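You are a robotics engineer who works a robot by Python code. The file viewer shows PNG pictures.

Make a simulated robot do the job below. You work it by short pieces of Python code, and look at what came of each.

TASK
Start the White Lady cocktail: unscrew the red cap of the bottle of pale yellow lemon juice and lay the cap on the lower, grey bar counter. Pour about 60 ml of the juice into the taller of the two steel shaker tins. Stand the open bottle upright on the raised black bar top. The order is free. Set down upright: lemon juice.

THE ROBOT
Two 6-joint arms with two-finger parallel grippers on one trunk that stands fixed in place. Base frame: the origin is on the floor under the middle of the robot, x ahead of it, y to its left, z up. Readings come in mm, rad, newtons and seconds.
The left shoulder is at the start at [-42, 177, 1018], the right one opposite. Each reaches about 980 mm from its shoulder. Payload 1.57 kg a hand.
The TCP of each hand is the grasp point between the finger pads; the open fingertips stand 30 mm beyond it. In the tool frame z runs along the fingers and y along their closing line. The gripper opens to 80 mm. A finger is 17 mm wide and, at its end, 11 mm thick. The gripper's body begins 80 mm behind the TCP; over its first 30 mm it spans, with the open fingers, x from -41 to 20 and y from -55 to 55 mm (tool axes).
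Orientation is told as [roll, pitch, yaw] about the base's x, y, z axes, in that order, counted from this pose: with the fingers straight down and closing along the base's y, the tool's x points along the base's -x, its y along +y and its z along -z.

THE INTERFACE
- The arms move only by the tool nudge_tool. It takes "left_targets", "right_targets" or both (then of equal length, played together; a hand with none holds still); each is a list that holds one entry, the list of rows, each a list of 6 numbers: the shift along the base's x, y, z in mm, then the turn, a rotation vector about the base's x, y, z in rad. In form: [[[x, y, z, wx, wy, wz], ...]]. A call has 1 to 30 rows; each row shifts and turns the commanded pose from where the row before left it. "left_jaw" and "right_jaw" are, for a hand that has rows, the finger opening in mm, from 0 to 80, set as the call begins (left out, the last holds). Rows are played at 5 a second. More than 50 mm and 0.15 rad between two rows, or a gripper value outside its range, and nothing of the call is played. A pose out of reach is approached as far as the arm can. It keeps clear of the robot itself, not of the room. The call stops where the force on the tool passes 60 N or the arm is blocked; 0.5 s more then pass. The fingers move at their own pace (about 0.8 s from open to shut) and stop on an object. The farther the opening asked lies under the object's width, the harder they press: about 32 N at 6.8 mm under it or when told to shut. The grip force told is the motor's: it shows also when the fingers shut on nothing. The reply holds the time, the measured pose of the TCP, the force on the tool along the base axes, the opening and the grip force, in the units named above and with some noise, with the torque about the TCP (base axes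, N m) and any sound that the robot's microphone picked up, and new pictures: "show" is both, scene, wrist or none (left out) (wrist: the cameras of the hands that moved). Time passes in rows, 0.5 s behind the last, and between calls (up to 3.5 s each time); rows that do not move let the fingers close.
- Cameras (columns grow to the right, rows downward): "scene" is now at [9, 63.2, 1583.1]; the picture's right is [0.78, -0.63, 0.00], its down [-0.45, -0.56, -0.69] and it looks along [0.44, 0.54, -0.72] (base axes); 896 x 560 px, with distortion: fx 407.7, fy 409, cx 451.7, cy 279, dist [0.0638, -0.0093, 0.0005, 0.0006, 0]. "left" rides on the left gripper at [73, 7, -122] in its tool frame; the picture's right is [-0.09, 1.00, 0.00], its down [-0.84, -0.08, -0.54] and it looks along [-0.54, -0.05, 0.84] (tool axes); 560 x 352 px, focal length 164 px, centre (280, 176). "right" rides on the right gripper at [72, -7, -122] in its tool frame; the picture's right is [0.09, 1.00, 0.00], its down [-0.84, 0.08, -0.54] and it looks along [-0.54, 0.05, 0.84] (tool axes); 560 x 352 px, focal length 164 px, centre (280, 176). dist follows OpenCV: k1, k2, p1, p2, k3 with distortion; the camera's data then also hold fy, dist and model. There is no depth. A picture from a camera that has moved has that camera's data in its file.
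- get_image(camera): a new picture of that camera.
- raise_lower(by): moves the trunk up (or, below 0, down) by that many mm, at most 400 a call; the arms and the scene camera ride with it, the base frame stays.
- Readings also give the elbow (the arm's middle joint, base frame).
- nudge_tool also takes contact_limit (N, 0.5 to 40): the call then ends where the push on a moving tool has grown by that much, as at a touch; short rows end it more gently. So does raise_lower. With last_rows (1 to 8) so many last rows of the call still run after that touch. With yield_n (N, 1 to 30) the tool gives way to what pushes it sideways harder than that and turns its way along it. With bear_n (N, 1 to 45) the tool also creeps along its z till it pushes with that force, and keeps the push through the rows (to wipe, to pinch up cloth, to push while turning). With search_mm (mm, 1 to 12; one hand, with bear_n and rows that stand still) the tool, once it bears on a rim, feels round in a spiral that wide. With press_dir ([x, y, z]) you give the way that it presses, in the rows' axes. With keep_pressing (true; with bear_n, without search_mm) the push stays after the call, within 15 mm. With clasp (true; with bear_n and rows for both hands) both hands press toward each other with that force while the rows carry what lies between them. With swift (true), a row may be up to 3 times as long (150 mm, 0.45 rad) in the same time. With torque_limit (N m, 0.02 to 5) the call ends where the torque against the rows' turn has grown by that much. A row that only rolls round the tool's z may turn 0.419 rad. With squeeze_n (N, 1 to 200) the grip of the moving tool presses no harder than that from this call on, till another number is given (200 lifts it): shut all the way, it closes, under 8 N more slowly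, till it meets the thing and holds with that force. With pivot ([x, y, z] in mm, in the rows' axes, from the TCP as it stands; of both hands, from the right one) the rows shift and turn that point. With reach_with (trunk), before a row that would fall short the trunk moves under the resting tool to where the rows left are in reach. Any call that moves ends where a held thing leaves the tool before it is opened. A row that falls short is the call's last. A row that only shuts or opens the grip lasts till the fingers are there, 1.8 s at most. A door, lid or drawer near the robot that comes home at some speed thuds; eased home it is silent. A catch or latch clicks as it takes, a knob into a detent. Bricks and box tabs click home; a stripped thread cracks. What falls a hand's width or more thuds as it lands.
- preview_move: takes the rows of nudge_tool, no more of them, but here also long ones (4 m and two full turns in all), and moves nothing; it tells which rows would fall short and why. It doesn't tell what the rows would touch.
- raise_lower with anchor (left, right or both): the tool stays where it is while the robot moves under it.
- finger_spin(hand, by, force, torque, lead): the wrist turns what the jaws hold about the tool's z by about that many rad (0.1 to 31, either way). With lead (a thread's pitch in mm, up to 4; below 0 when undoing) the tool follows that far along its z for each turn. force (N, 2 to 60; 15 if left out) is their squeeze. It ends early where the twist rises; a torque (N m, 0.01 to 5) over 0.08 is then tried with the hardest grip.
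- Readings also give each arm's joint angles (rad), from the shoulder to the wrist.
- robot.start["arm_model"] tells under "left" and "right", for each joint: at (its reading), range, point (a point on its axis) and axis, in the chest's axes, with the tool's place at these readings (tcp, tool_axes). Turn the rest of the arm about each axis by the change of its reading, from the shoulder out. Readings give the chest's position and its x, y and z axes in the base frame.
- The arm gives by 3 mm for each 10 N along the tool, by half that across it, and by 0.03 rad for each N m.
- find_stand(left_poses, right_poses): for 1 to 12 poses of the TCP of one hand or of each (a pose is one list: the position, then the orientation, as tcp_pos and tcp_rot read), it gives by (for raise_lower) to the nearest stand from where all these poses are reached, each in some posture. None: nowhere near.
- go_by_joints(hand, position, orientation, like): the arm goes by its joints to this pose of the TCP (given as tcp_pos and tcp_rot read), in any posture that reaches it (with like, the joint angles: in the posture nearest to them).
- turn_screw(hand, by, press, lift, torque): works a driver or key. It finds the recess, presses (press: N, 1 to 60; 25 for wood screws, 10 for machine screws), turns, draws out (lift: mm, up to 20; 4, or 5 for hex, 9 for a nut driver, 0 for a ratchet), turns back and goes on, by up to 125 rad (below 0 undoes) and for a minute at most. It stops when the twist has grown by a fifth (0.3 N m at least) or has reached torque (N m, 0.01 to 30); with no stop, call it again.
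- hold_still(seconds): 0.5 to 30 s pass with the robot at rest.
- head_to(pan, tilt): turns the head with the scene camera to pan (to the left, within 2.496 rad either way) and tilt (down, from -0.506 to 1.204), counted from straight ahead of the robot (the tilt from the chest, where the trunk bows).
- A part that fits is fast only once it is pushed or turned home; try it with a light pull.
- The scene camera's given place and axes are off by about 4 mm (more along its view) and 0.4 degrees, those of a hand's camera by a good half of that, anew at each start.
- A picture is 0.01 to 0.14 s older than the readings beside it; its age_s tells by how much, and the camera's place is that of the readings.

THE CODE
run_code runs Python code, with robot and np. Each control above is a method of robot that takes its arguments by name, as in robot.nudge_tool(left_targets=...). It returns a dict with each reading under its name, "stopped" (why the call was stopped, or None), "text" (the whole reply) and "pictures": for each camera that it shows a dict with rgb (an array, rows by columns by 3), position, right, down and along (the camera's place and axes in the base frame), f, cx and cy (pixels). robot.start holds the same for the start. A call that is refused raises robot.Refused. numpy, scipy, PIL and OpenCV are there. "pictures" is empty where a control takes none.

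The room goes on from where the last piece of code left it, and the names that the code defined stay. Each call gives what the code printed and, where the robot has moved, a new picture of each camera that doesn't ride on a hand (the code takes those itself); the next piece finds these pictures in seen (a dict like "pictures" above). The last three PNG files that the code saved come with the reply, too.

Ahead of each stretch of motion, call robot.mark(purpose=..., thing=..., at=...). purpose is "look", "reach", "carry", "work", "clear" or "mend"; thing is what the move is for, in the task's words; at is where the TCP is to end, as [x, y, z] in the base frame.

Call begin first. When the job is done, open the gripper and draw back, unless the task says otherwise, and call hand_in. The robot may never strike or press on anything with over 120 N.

Request:
begin()

```text
The code runs in /workdir/runs/start0.
time_s: 0.0
left_tcp_pos: [-34.2, 534.9, 1368.6]
left_tcp_rot: [0.0, 0.0, -0.002]
left_force: [0.3, -0.2, -0.5]
left_wrist_torque: [0.0, 0.0, 0.0]
left_opening: 80.0
left_grip_force: 0.0
left_joint angles: [1.735, 0.122, 0.0, 0.773, 0.115, 1.59, -1.733]
left_elbow: [-7.4, 218.4, 1355.5]
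right_tcp_pos: [283.2, 43.5, 1367.9]
right_tcp_rot: [0.001, 0.0, -0.001]
right_force: [-0.5, -0.1, -0.7]
right_wrist_torque: [-0.01, 0.0, 0.01]
right_opening: 80.0
right_grip_force: 0.0
right_joint angles: [-0.714, 0.206, 0.0, 0.559, -0.077, 1.482, 0.717]
right_elbow: [47.1, -132.1, 1347.1]
trunk travel left (down, up): [-298.0, 30.0]
chest position: [-72.2, -0.4, 1021.7]
chest axes: [[0.9932, 0.0, -0.1167], [0.0, 1.0, 0.0], [0.1167, 0.0, 0.9932]]
head pan, tilt: [0.89, 0.806]
at 0 s; pictures: scene
```

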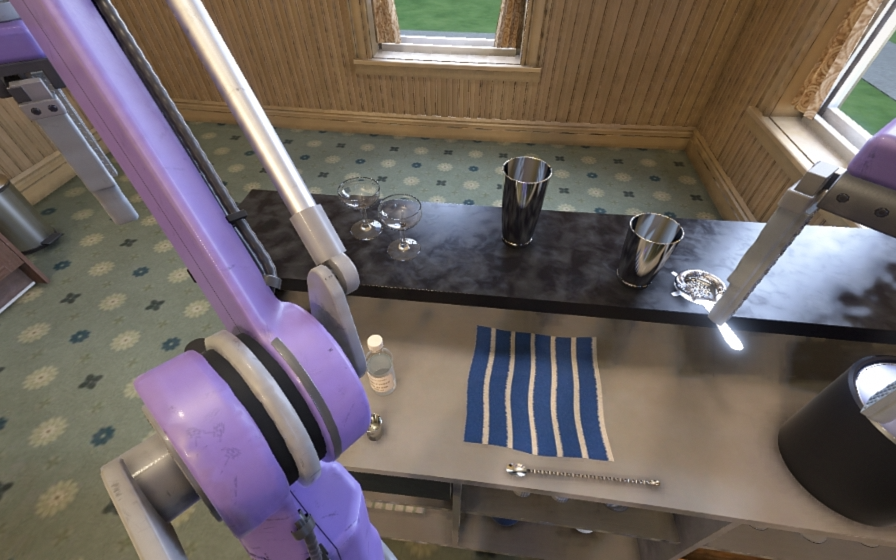

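```python
import json
from PIL import Image
print({k:v for k,v in robot.start.items() if k not in('pictures','text')})
def save(p,name,scale=1):
    im=Image.fromarray(p['rgb'])
    if scale!=1: im=im.resize((int(im.width*scale),int(im.height*scale)),Image.LANCZOS)
    im.save(name)
P={}
for c in ['scene','left','right']:
    r=robot.get_image(camera=c)
    p=r['pictures'][c]; P[c]=p
    print(c,{k:v for k,v in p.items() if k!='rgb'})
    save(p,c+'.png',2)
```

```text
{'stopped': None, 'time_s': 0.0, 'left_tcp_pos': [-34.2, 534.9, 1368.6], 'left_tcp_rot': [0.0, 0.0, -0.002], 'left_force': [0.3, -0.2, -0.5], 'left_wrist_torque': [0.0, 0.0, 0.0], 'left_opening': 80.0, 'left_grip_force': 0.0, 'left_joint angles': [1.735, 0.122, 0.0, 0.773, 0.115, 1.59, -1.733], 'left_elbow': [-7.4, 218.4, 1355.5], 'right_tcp_pos': [283.2, 43.5, 1367.9], 'right_tcp_rot': [0.001, 0.0, -0.001], 'right_force': [-0.5, -0.1, -0.7], 'right_wrist_torque': [-0.01, 0.0, 0.01], 'right_opening': 80.0, 'right_grip_force': 0.0, 'right_joint angles': [-0.714, 0.206, 0.0, 0.559, -0.077, 1.482, 0.717], 'right_elbow': [47.1, -132.1, 1347.1], 'trunk travel left (down, up)': [-298.0, 30.0], 'chest position': [-72.2, -0.4, 1021.7], 'chest axes': [[0.9932, 0.0, -0.1167], [0.0, 1.0, 0.0], [0.1167, 0.0, 0.9932]], 'head pan, tilt': [0.89, 0.806], 'arm_model': {'left': {'at': [1.73468, 0.12217, 0.0, 0.77266, 0.11554, 1.58982, -1.73364], 'range': [[-2.25147, 2.25147], [-0.90757, 1.46608], [0.0, 0.0], [0.48869, 2.9147], [-2.86234, 2.86234], [-2.00713, 2.00713], [-3.00197, 3.00197]], 'point': [[30.0, 176.6, -161.9], [30.0, 176.6, 0.0], [28.0, 188.9, 102.2], [23.2, 217.8, 340.6], [-12.9, 436.0, 567.5], [-29.2, 534.7, 567.5], [-21.6, 534.7, 503.0]], 'axis': [[0.0, 0.0, 1.0], [0.0, 0.0, 0.0], [0.0, 0.0, 0.0], [0.0, 0.0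, 0.0], [0.1631, -0.9866, 0.0], [-0.98, -0.162, -0.1153], [-0.1168, 0.0, 0.9932]], 'slides': [False, False, False, False, False, False, False], 'tcp': [-3.5, 534.7, 349.0], 'tool_axes': [[-0.9932, 0.0001, -0.1168], [0.0001, 1.0, 0.0], [0.1168, 0.0, -0.9932]]}, 'right': {'at': [-0.71367, 0.20647, 0.0, 0.55938, -0.07679, 1.48231, 0.71698], 'range': [[-2.25147, 2.25147], [-0.90757, 1.46608], [0.0, 0.0], [0.48869, 2.9147], [-2.86234, 2.86234], [-2.00713, 2.00713], [-3.00197, 3.00197]], 'point': [[30.0, -176.6, -161.9], [30.0, -176.6, 0.0], [46.0, -162.7, 100.8], [83.2, -130.5, 335.9], [210.3, -20.5, 604.4], [285.9, 45.0, 604.4], [293.5, 45.0, 539.9]], 'axis': [[0.0, 0.0, -1.0], [0.0, 0.0, 0.0], [0.0, 0.0, 0.0], [0.0, 0.0, 0.0], [0.756, 0.6546, 0.0], [-0.6526, 0.7538, -0.0767], [0.1168, 0.0001, -0.9932]], 'slides': [False, False, False, False, False, False, False], 'tcp': [311.6, 45.0, 385.9], 'tool_axes': [[-0.9932, 0.0, -0.1168], [-0.0001, 1.0, 0.0001], [0.1168, 0.0001, -0.9932]]}}}
scene {'position': array([   9. ,   63.2, 1583.1]), 'right': array([ 0.7775, -0.6289,  0.    ]), 'down': array([-0.4538, -0.5611, -0.6923]), 'along': array([ 0.4354,  0.5382, -0.7216]), 'f': 407.7, 'cx': 451.7, 'cy': 279.0, 'fy': 409.0, 'dist': array([ 0.0638, -0.0093,  0.0005,  0.0006,  0.    ]), 'model': 'radial', 'age_s': 0.029}
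left {'position': array([-107.4,  541.8, 1489.6]), 'right': array([9.230e-02, 9.957e-01, 4.000e-04]), 'down': array([ 0.8364, -0.0778,  0.5425]), 'along': array([ 0.5402, -0.0497, -0.84  ]), 'f': 163.5, 'cx': 280.0, 'cy': 176.0, 'age_s': 0.043}
right {'position': array([ 211.3,   39.1, 1491.2]), 'right': array([-0.0921,  0.9957, -0.0013]), 'down': array([0.8377, 0.0782, 0.5405]), 'along': array([ 0.5383,  0.0488, -0.8413]), 'f': 163.5, 'cx': 280.0, 'cy': 176.0, 'age_s': 0.023}
at 0 s; pictures: scene.png, left.png, right.png
```

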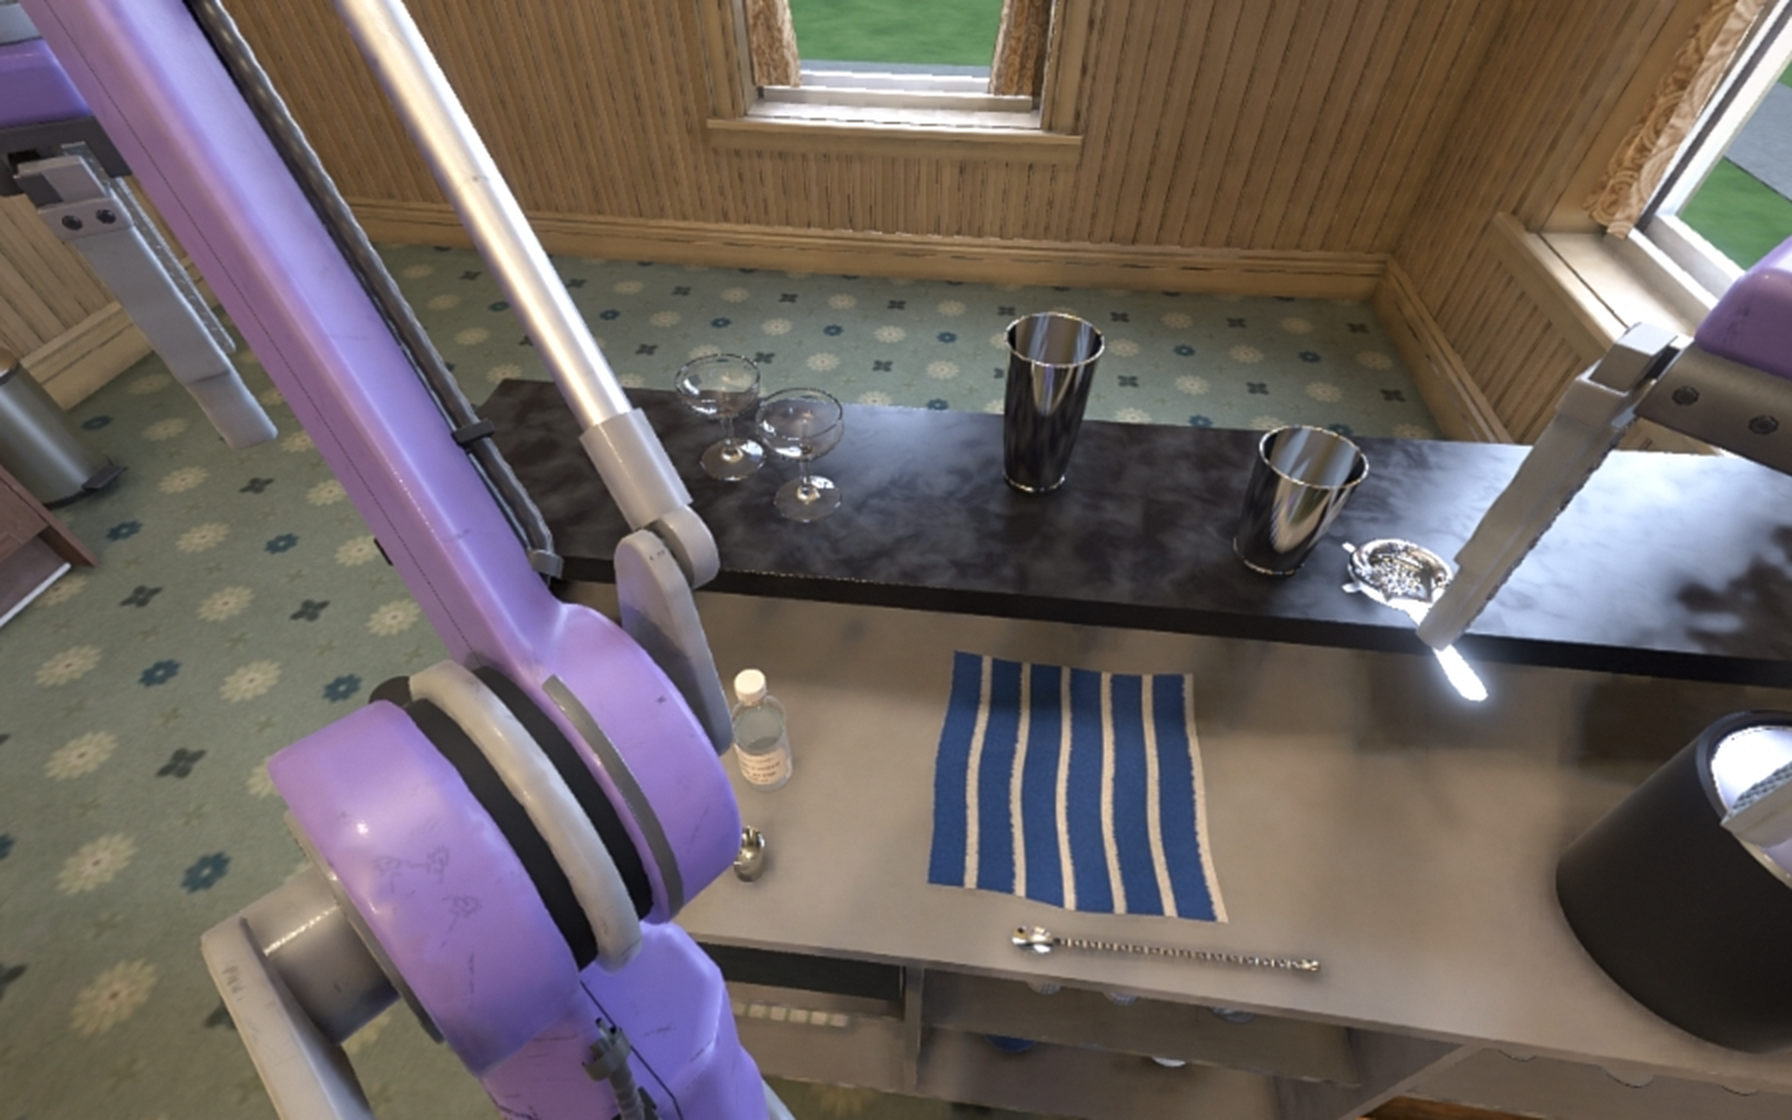

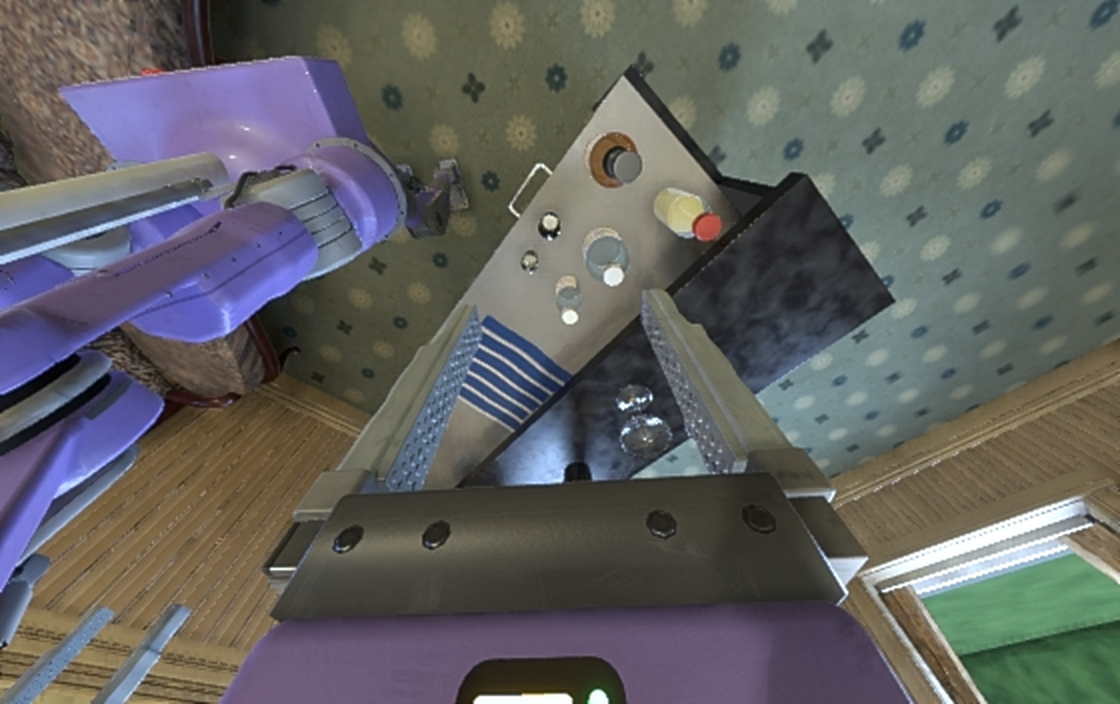

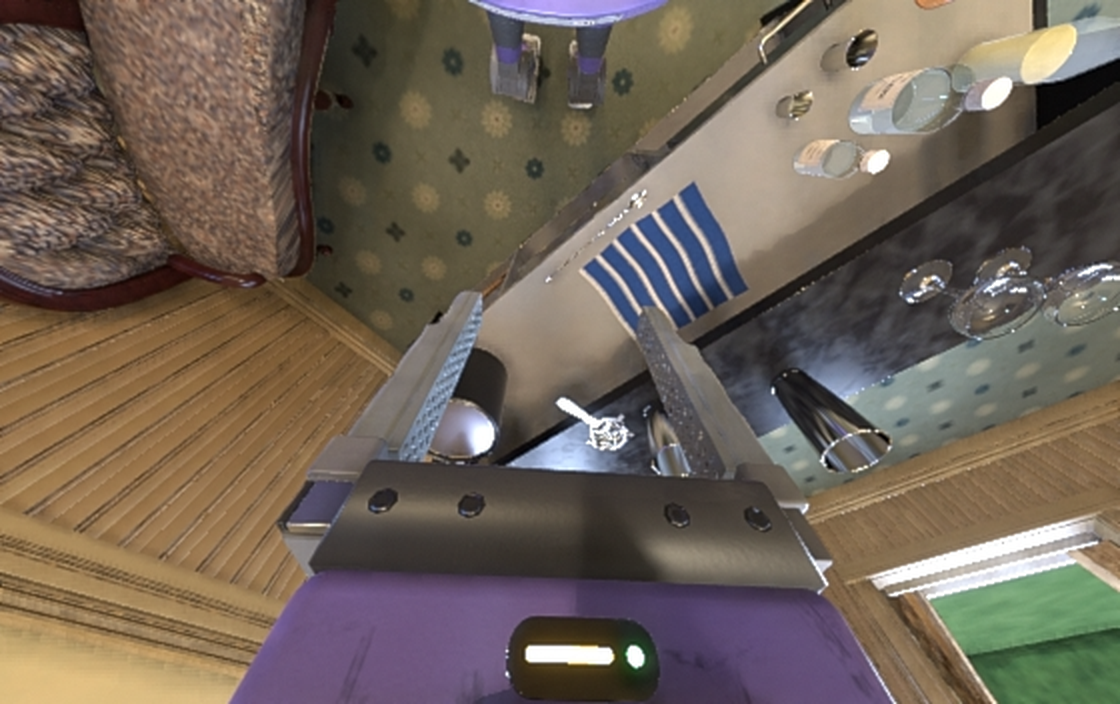

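```python
import cv2
from PIL import ImageDraw
from scipy.spatial.transform import Rotation as Rot
np.set_printoptions(precision=3,suppress=True,linewidth=160)
def ray(p,u,v):
    fy=p.get('fy',p['f'])
    if 'dist' in p:
        K=np.array([[p['f'],0,p['cx']],[0,fy,p['cy']],[0,0,1]])
        x,y=cv2.undistortPoints(np.array([[[u,v]]],float),K,np.array(p['dist'],float))[0,0]
    else: x,y=(u-p['cx'])/p['f'],(v-p['cy'])/fy
    d=np.array(p['along'])+x*np.array(p['right'])+y*np.array(p['down'])
    return np.array(p['position'],float),d/np.linalg.norm(d)
def proj(p,X):
    X=np.atleast_2d(np.array(X,float))-p['position']
    c=np.stack([X@p['right'],X@p['down'],X@p['along']],1)
    x,y=c[:,0]/c[:,2],c[:,1]/c[:,2]
    if 'dist' in p:
        k1,k2,p1,p2,k3=p['dist']; r2=x*x+y*y; s=1+k1*r2+k2*r2**2+k3*r2**3
        x,y=x*s+2*p1*x*y+p2*(r2+2*x*x),y*s+p1*(r2+2*y*y)+2*p2*x*y
    o=np.stack([p['cx']+p['f']*x,p['cy']+p.get('fy',p['f'])*y],1)
    o[c[:,2]<=1]=np.nan
    return o
def onz(p,u,v,z):
    o,d=ray(p,u,v); return o+d*(z-o[2])/d[2]
def tri(*obs):
    A=np.zeros((3,3));b=np.zeros(3);rs=[]
    for p,u,v in obs:
        o,d=ray(p,u,v);M=np.eye(3)-np.outer(d,d);A+=M;b+=M@o;rs.append((o,M))
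    X=np.linalg.solve(A,b)
    return X,[round(float(np.linalg.norm(M@(X-o))),1) for o,M in rs]
def crop(p,box,name,s=6,step=10,curves=None,gamma=1.0):
    x0,y0,x1,y1=box
    a=p['rgb']
    if gamma!=1: a=(255*(a/255.)**gamma).astype(np.uint8)
    im=Image.fromarray(a).crop(box).resize(((x1-x0)*s,(y1-y0)*s),Image.BICUBIC)
    d=ImageDraw.Draw(im)
    for x in range((x0//step+1)*step,x1,step):
        X=(x-x0+.5)*s; d.line([X,0,X,8],fill='yellow'); d.text((X-8,9),str(x),fill='yellow')
        for y in range((y0//step+1)*step,y1,step):
            Y=(y-y0+.5)*s; d.rectangle([X-.5,Y-.5,X+.5,Y+.5],fill='cyan')
    for y in range((y0//step+1)*step,y1,step):
        Y=(y-y0+.5)*s; d.line([0,Y,8,Y],fill='yellow'); d.text((10,Y-5),str(y),fill='yellow')
    for c in (curves or []):
        uv=proj(p,c); uv=uv[~np.isnan(uv[:,0])]
        pts=[((u-x0+.5)*s,(v-y0+.5)*s) for u,v in uv]
        if len(pts)>1: d.line(pts,fill=(0,255,0),width=1)
        elif pts: d.ellipse([pts[0][0]-3,pts[0][1]-3,pts[0][0]+3,pts[0][1]+3],outline=(255,0,255))
    im.save(name)
crop(P['left'],(240,20,460,190),'a.png',6)
crop(P['right'],(370,0,560,110),'b.png',7)
crop(P['scene'],(320,130,720,310),'c.png',4,20)
```

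```text
at 0 s; pictures: a.png, b.png, c.png
```

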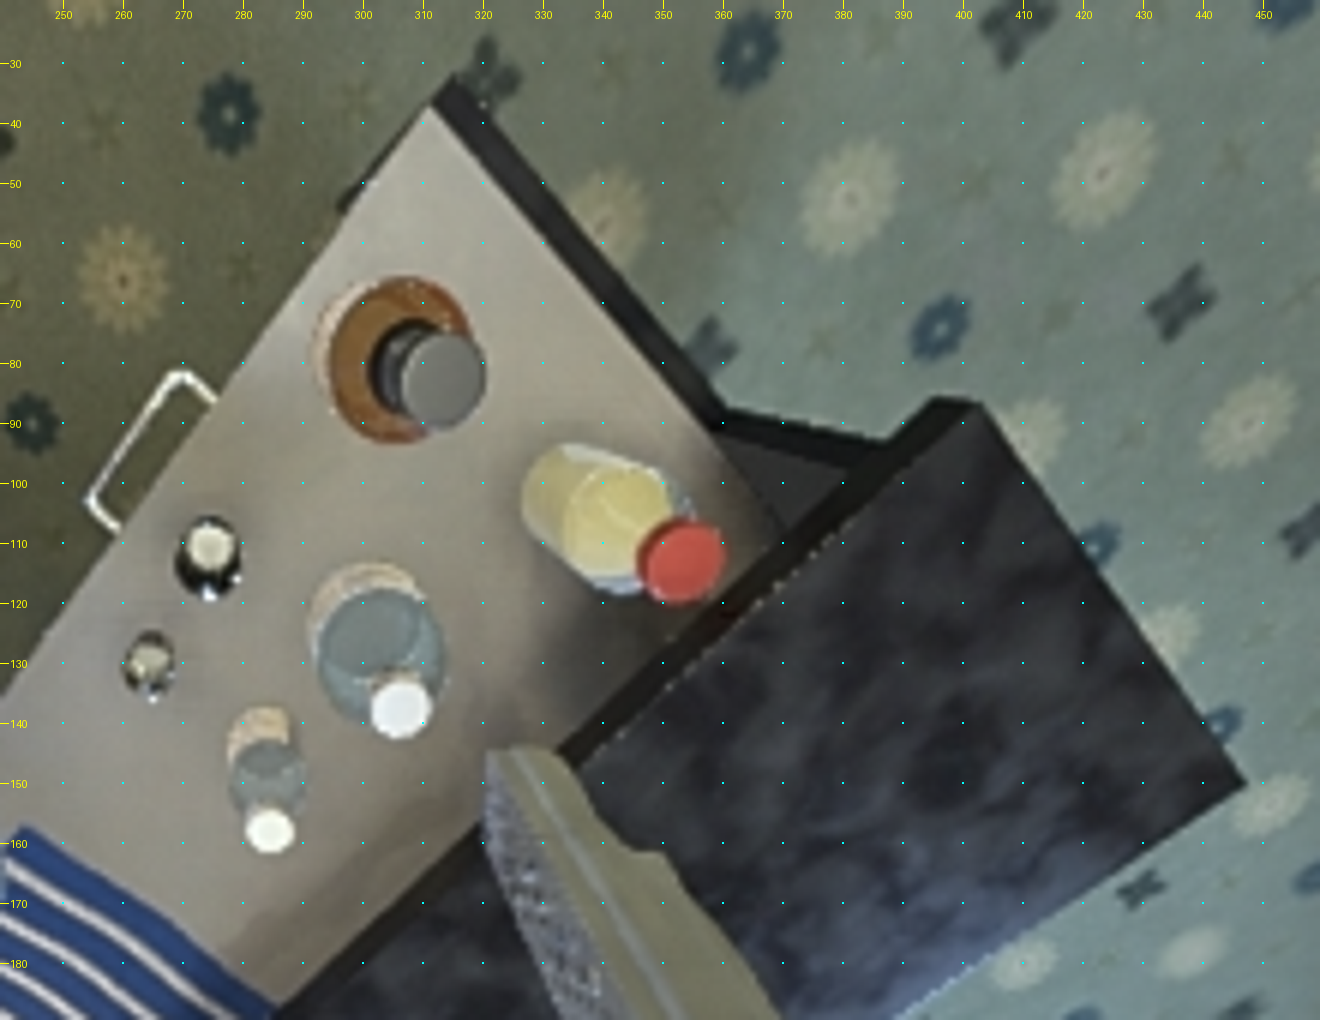

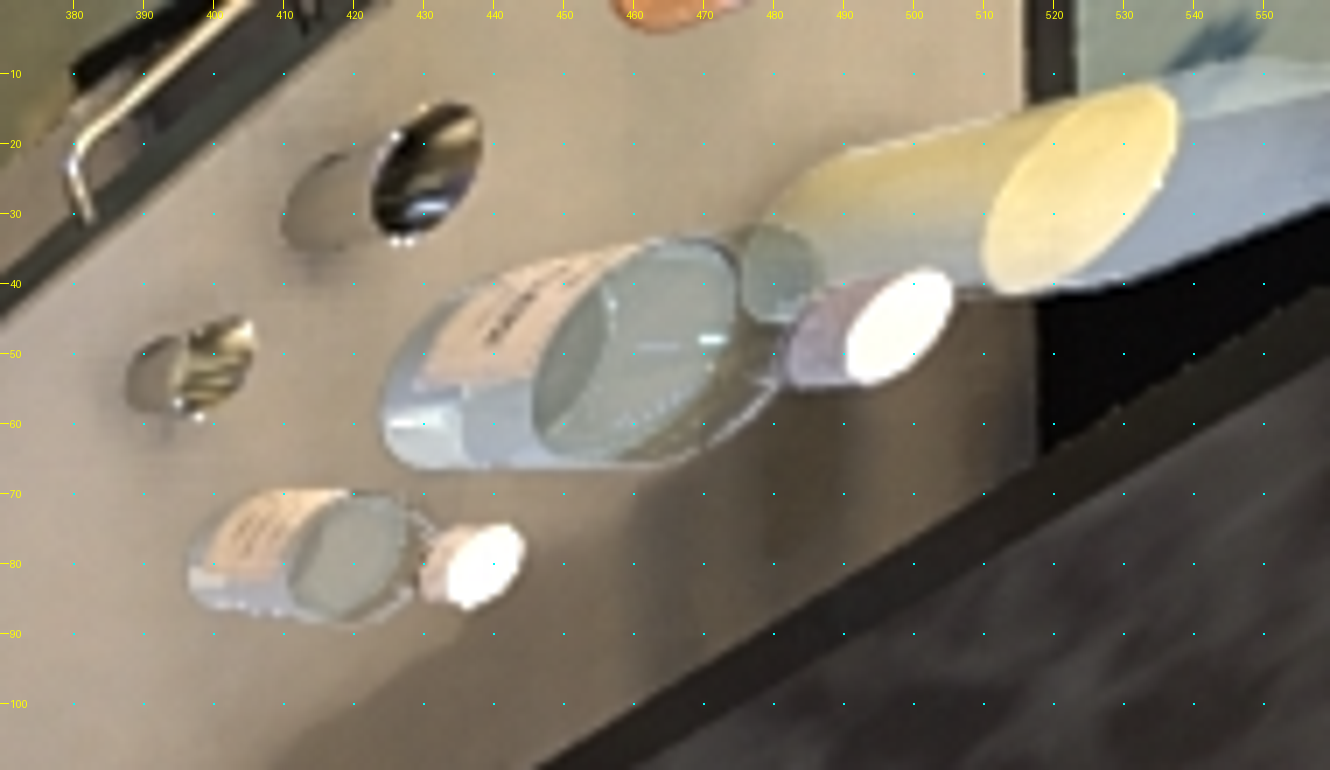

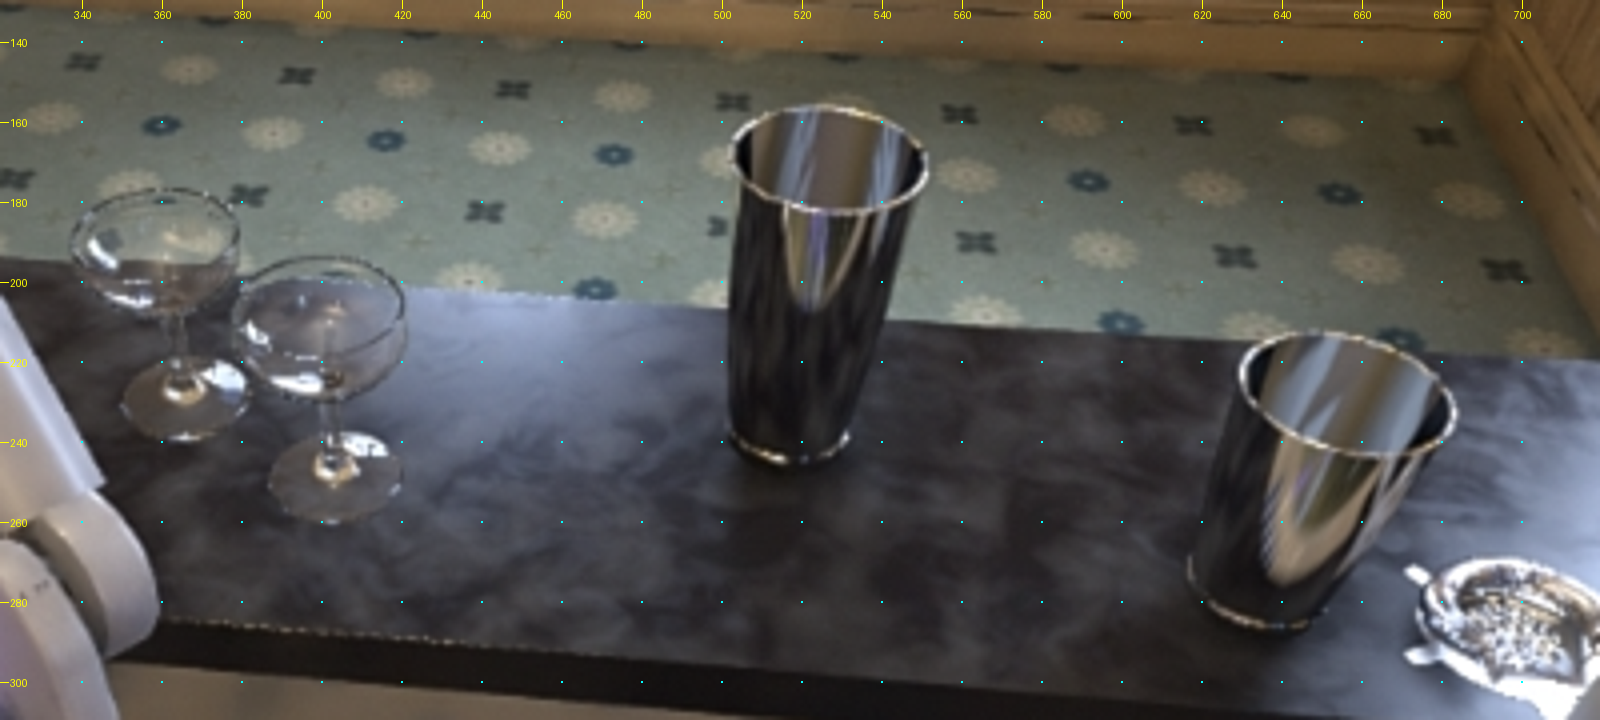

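```python
S,L,R=P['scene'],P['left'],P['right']
print('small cap',tri((S,375,341),(L,284.3,158),(R,438.7,80.3)))
print('gin cap',tri((L,306,137.5),(R,498,46)))
print('cloth near-left',tri((S,464.5,441),(L,243,157),(R,347,91)))
print('cloth near-right',tri((S,613.5,460),(R,290,135)))
print('cloth far-left',tri((S,477.5,326),(R,373.5,145)))
print('tall rim',tri((S,526.7,169),(R,427.7,225)))
print('glass foot',tri((S,403.5,247),(R,463,141)))
print('bar far-left corner',tri((S,251,189),(L,447,150)))
print('jig1',tri((L,274,112.5),(R,430.5,24)))
print('jig2',tri((L,264.3,130.5),(R,400,52)))
crop(S,(200,160,420,460),'a.png',4,20)
crop(R,(270,70,560,250),'b.png',5,20)
crop(L,(220,140,380,250),'c.png',7,10)
```

```text
small cap (array([189.699, 532.915, 901.254]), [2.1, 2.4, 0.6])
gin cap (array([100.195, 615.721, 931.65 ]), [1.3, 1.3])
cloth near-left (array([251.739, 319.677, 728.841]), [0.7, 3.9, 4.1])
cloth near-right (array([463.756, 107.865, 725.214]), [1.9, 1.9])
cloth far-left (array([481.332, 537.617, 709.3  ]), [0.9, 0.9])
tall rim (array([ 554.183,  510.534, 1162.667]), [1.5, 1.5])
glass foot (array([348.551, 651.432, 981.983]), [2.2, 2.2])
bar far-left corner (array([ 175.185, 1091.767,  971.76 ]), [2.0, 2.0])
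jig1 (array([ 37.733, 505.936, 784.681]), [3.4, 3.4])
jig2 (array([113.32 , 453.371, 767.254]), [3.5, 3.5])
at 0 s; pictures: a.png, b.png, c.png
```

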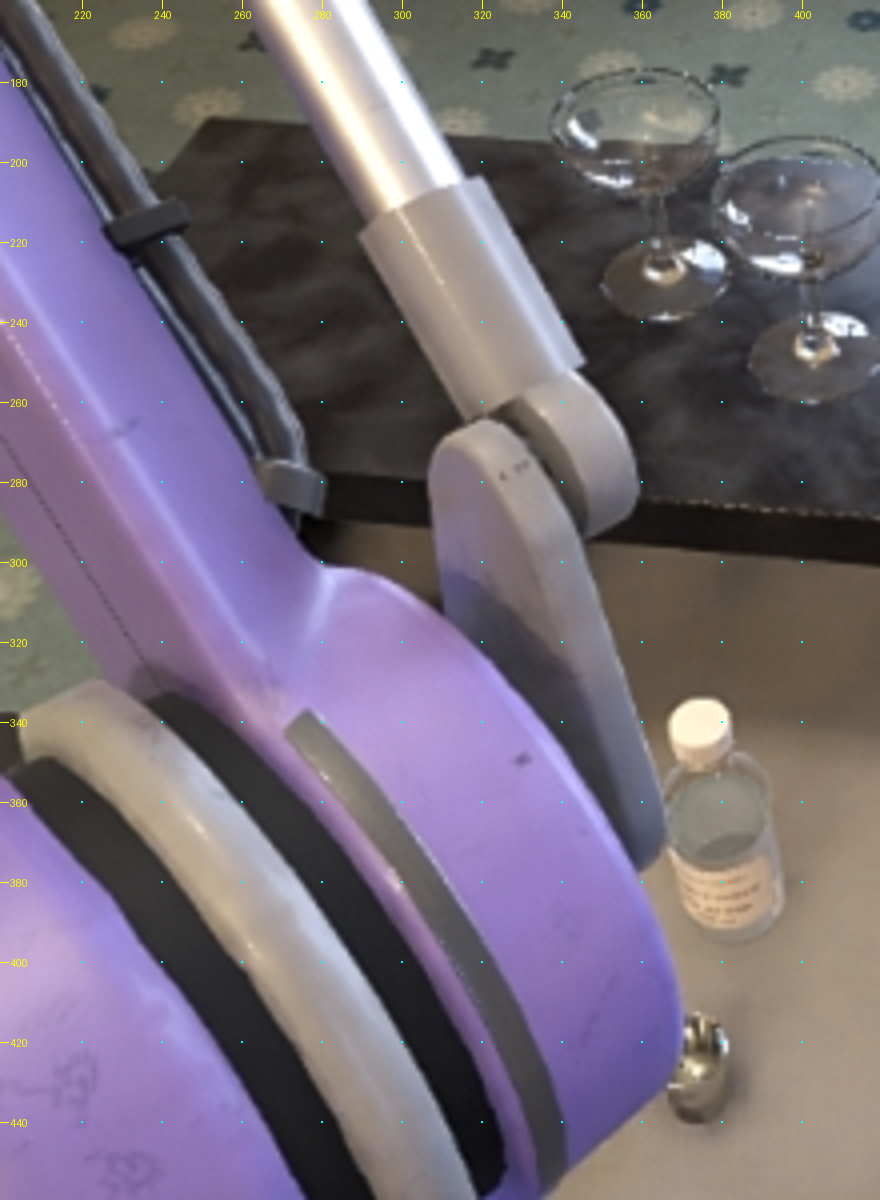

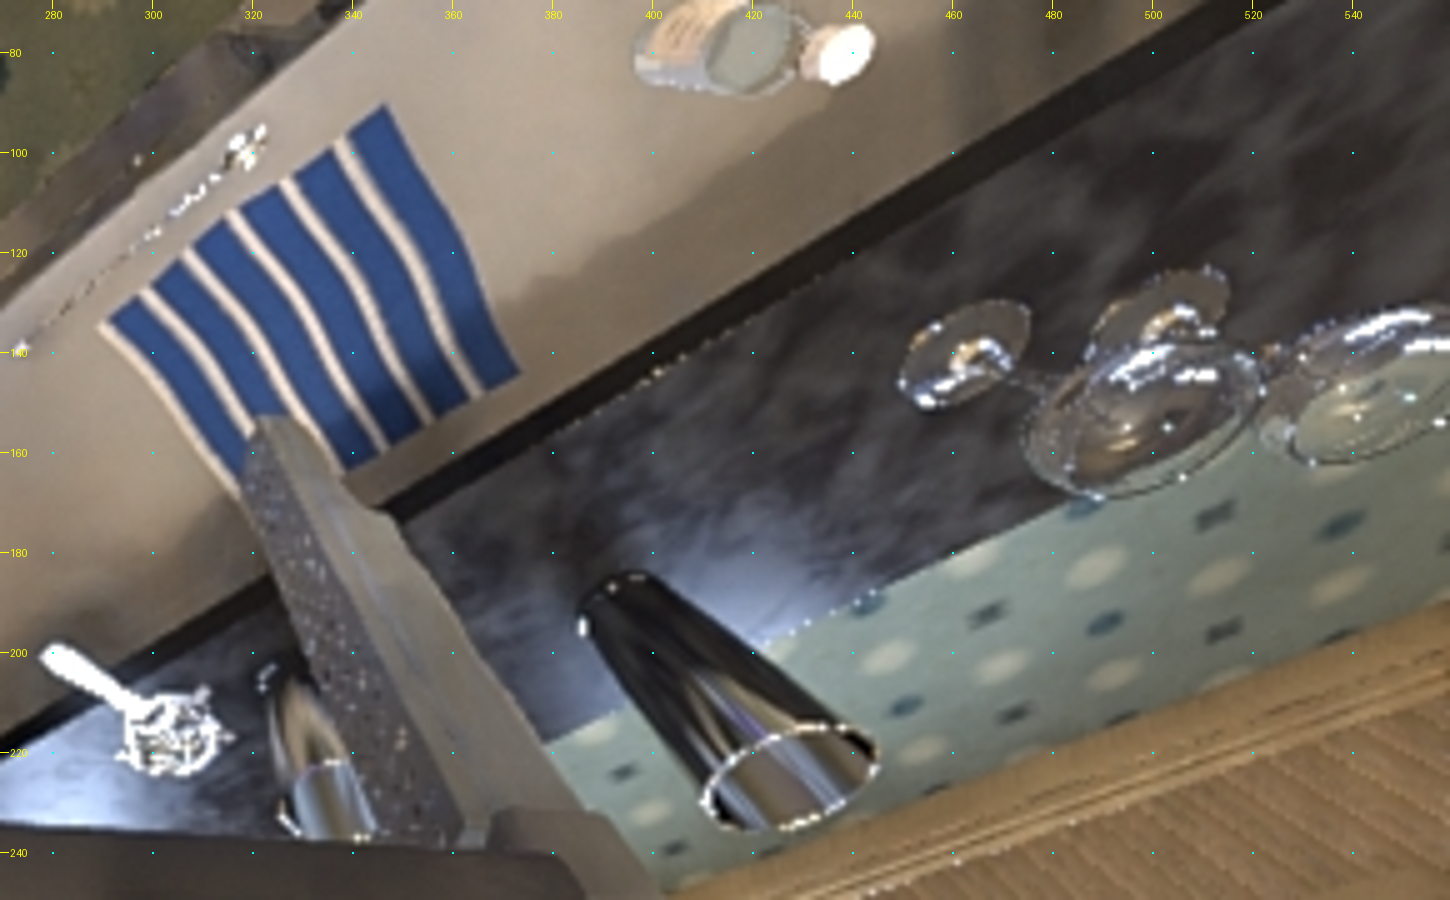

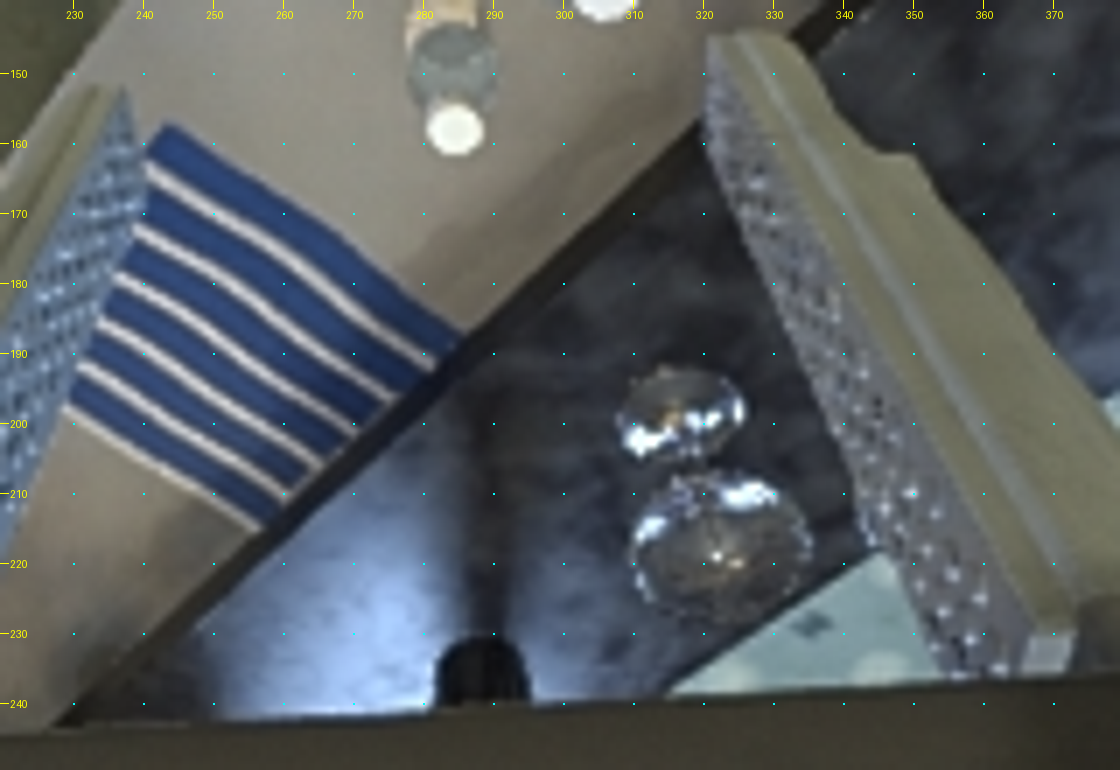

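```python
ZC,ZB=725,980
for n,a in dict(cnr=(L,311,37,ZC),edgeL=(L,260,108,ZC),edgeS1=(S,345,469,ZC),edgeS2=(S,880,537,ZC),side1=(L,358,91,ZC),side2=(L,370,107,ZC),sideR=(R,516,5,ZC),sideR2=(R,517.5,63,ZC),
  barcnr=(L,403,87,ZB),baredge=(L,335,148,ZB),baredge2=(L,260,215,ZB),barS1=(S,282,278,ZB),barS2=(S,600,303,ZB),barS3=(S,890,329,ZB),barR=(R,400,144,ZB),barR2=(R,520,74,ZB),far=(S,251,189,ZB),far2=(S,700,218.5,ZB),
  lemonbase=(L,335.5,103,ZC),lemonbaseR=(R,487,32,ZC),tallbase=(S,516.5,236,ZB),shortbase=(S,635,274,ZB),g1=(S,403.5,249,ZB),g2=(S,365.5,229,ZB),ginbase=(L,301,123,ZC),brownbase=(L,302,77,ZC)).items():
    print(n,onz(*a))
print('liq',tri((L,343,107),(R,523.7,26.7)))
for z in (900,930,960,990,1020): print(z,onz(L,353,113,z),onz(L,313.5,83,z))
```

```text
cnr [-197.525  662.401  725.   ]
edgeL [ 22.499 441.969 725.   ]
edgeS1 [ 32.12  430.269 725.   ]
edgeS2 [ 716.421 -248.089  725.   ]
side1 [ -5.57  859.242 725.   ]
side2 [ 62.895 921.855 725.   ]
sideR [-44.794 802.994 725.   ]
sideR2 [101.45  946.584 725.   ]
barcnr [-38.1   874.816 980.   ]
baredge [126.436 704.917 980.   ]
baredge2 [414.945 405.512 980.   ]
barS1 [106.236 732.455 980.   ]
barS2 [554.696 283.986 980.   ]
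barS3 [891.804 -61.089 980.   ]
barR [376.705 451.215 980.   ]
barR2 [159.55  672.077 980.   ]
far [ 174.668 1080.741  980.   ]
far2 [944.344 301.205 980.   ]
lemonbase [ 32.573 770.051 725.   ]
lemonbaseR [ 27.68  759.731 725.   ]
tallbase [572.414 525.397 980.   ]
shortbase [673.68  288.065 980.   ]
g1 [347.758 650.782 980.   ]
g2 [318.336 762.735 980.   ]
ginbase [104.056 619.635 725.   ]
brownbase [-77.184 627.777 725.   ]
liq (array([ 30.413, 769.565, 823.942]), [1.1, 1.1])
900 [ 38.265 780.618 900.   ] [-64.605 643.737 900.   ]
930 [ 30.853 768.467 930.   ] [-66.783 638.55  930.   ]
960 [ 23.441 756.315 960.   ] [-68.96  633.363 960.   ]
990 [ 16.03  744.164 990.   ] [-71.138 628.177 990.   ]
1020 [   8.618  732.012 1020.   ] [ -73.315  622.99  1020.   ]
at 0 s; pictures: none, as the robot has not moved
```

```python
from scipy.spatial.transform import Slerp
from scipy.interpolate import CubicSpline, PchipInterpolator
R0=np.diag([-1.,1,-1])
def rpy2R(r): return Rot.from_euler('xyz',r).as_matrix()@R0
def R2rpy(M): return Rot.from_matrix(M@R0).as_euler('xyz')
def RV(v): return Rot.from_rotvec(v).as_matrix()
def down(yaw): return rpy2R([0,0,np.radians(yaw)])
def side(az,pitch=0):
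    a,p=np.radians([az,pitch]); z=np.array([np.cos(a)*np.cos(p),np.sin(a)*np.cos(p),-np.sin(p)])
    x=np.array([np.cos(a)*np.sin(p),np.sin(a)*np.sin(p),np.cos(p)]); return np.stack([x,np.cross(z,x),z],1)
last=robot.start
def pose(h,r=None):
    r=r or last; return np.array(r[h+'_tcp_pos'],float),rpy2R(r[h+'_tcp_rot'])
def ease(n,a=0.3):
    t=(np.arange(n*20)+.5)/(n*20); v=np.minimum(1,np.minimum(t,1-t)/a); v=np.sin(v*np.pi/2)
    s=np.cumsum(v)/v.sum(); return s[19::20]
def torows(p0,M0,ps,Ms):
    rows=[]
    for p,M in zip(ps,Ms):
        rows.append([float(x) for x in list(p-p0)+list(Rot.from_matrix(M@M0.T).as_rotvec())]); p0,M0=p,M
    return rows
def bez(pts,s):
    pts=[np.array(p,float) for p in pts]
    t=np.linspace(0,1,400)[:,None]; c=[np.tile(p,(400,1)) for p in pts]
    while len(c)>1: c=[a*(1-t)+b*t for a,b in zip(c,c[1:])]
    c=c[0]; l=np.r_[0,np.cumsum(np.linalg.norm(np.diff(c,axis=0),axis=1))]
    if l[-1]<1e-6: return np.tile(pts[0],(len(s),1))
    return np.stack([np.interp(s*l[-1],l,c[:,i]) for i in range(3)],1)
def path(h,p1,M1=None,n=12,via=(),start=None):
    p0,M0=start or pose(h); M1=M0 if M1 is None else M1
    s=ease(n); ps=bez([p0,*via,p1],s); w=Rot.from_matrix(M1@M0.T).as_rotvec()
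    return torows(p0,M0,ps,[RV(w*k)@M0 for k in s])
def rep(r):
    global last
    last=r
    print('t',r['time_s'],'stopped',r['stopped'])
    for h in('left','right'):
        print(' ',h,*[f"{k}={r.get(h+'_'+k)}" for k in('tcp_pos','tcp_rot','force','wrist_torque','opening','grip_force','joint angles')])
    ex={k:v for k,v in r.items() if not k.startswith(('left_','right_')) and k not in('pictures','text','time_s','stopped','chest axes','head pan, tilt','trunk travel left (down, up)')}
    print(' ',ex); return r
def ik(h,p,M,r=None):
    r=r or last
    C=np.array(r['chest axes']).T; c=np.array(r['chest position']); sg=1 if h=='left' else -1
    w=C.T@(np.array(p)-220*M[:,2]-c)-np.array([30,sg*176.6,0]); Mc=C.T@M
    az=np.arctan2(w[1],w[0]); rr=np.hypot(w[0],w[1])-100; d=np.hypot(rr,w[2])
    if d>660: return None
    b=np.arctan2(rr,w[2]); q2=b-np.arccos((343.1**2+d*d-316.9**2)/(2*343.1*d)); q4=b+np.arccos((316.9**2+d*d-343.1**2)/(2*316.9*d))
    N=RV([0,0,-az])@Mc; E=np.stack([N[:,2],N[:,1],-N[:,0]],1)
    a,bb,cc=Rot.from_matrix(E).as_euler('XYX')
    return np.array([sg*az,q2,q4,-sg*a,bb,-sg*cc])
for h in('left','right'): print(ik(h,*pose(h)),last[h+'_joint angles'])
print('cap',ik('left',[30,769,940],down(45)))
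print('lift',ik('left',[10,745,1200],down(45)))
print('hand',ik('left',[330,280,1170],down(45)))
print('lay',ik('left',[225,425,756],down(45)))
print('R hold',ik('right',[330,280,1070],side(90)))
print('R pre',ik('right',[330,160,1070],side(90)))
print('R pour',ik('right',[460,515,1180],RV([0,1.35,0])@side(90)))
print('R stand',ik('right',[430,520,1100],side(90)))
rows=path('left',[28,764,1070],down(45),14,via=[[20,740,1300]])
print(robot.preview_move(left_targets=[rows])['text'])
print(robot.find_stand(left_poses=[[30,769,940,0,0,.785],[10,745,1200,0,0,.785],[330,280,1170,0,0,.785],[225,425,756,0,0,.785]],
  right_poses=[[330,280,1070,*R2rpy(side(90,1))],[460,515,1180,*R2rpy(RV([0,1.35,0])@side(90))],[430,520,1100,*R2rpy(side(90,1))]]))
```

```text
[ 1.732  0.124  0.772  0.115  1.59  -1.733] [1.735, 0.122, 0.0, 0.773, 0.115, 1.59, -1.733]
[-0.709  0.202  0.565 -0.076  1.481  0.713] [-0.714, 0.206, 0.0, 0.559, -0.077, 1.482, 0.717]
cap [ 1.478  0.639  1.98   0.116  1.56  -0.693]
lift [ 1.562  0.521  1.224  0.117  1.57  -0.776]
hand [ 0.308 -0.191  1.329  0.036  1.459  0.476]
lay [0.744 0.546 2.855 0.079 1.485 0.038]
R hold [-0.577  0.341  2.376  1.571  0.993  1.454]
R pre [-0.311  0.221  2.429  1.571  1.26   1.454]
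R pour [-0.777  0.844  1.598  1.571  0.794  2.804]
R stand [-0.804  0.853  1.857  1.571  0.767  1.454]
every row is in reach
{'stopped': None, 'text': 'by: 0.0', 'by': 0.0, 'pictures': {}}
at 0 s; pictures: scene
```

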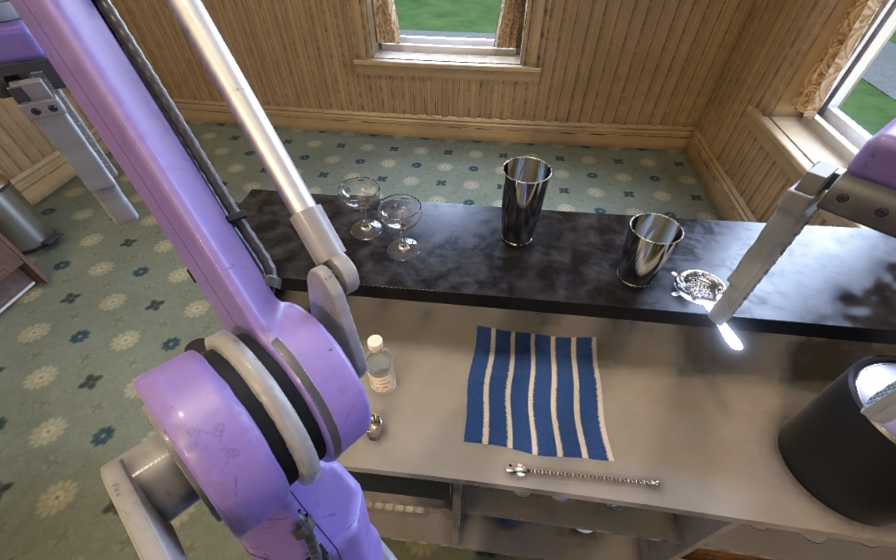

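```python
robot.mark(purpose='reach',thing='red cap of the lemon juice bottle',at=[30,768,942])
rows=path('left',[28,764,1050],down(45),15,via=[[24,750,1260]])
r=rep(robot.nudge_tool(left_targets=[rows],left_jaw=70,show='wrist'))
r=robot.get_image(camera='left');L2=r['pictures']['left']
print(r['text'])
save(L2,'a.png',2)
crop(L2,(190,50,370,170),'b.png',7)
```

```text
t 3.4 stopped None
  left tcp_pos=[27.4, 764.3, 1049.4] tcp_rot=[0.001, 0.003, 0.786] force=[0.3, 0.0, -0.6] wrist_torque=[0.03, 0.0, 0.0] opening=70.0 grip_force=0.0 joint angles=[1.503, 0.532, 0.0, 1.691, 0.115, 1.564, -0.717]
  right tcp_pos=[283.2, 43.6, 1367.9] tcp_rot=[0.001, 0.0, -0.001] force=[-0.2, 0.5, 0.6] wrist_torque=[0.0, 0.01, -0.05] opening=80.0 grip_force=0.1 joint angles=[-0.714, 0.206, 0.0, 0.559, -0.077, 1.482, 0.717]
  {"left joints allow a turn about the tool's z of": [2.269, -3.665], 'chest position': [-72.3, -0.3, 1021.7]}
taken
at 3 s; pictures: scene, a.png, b.png
```

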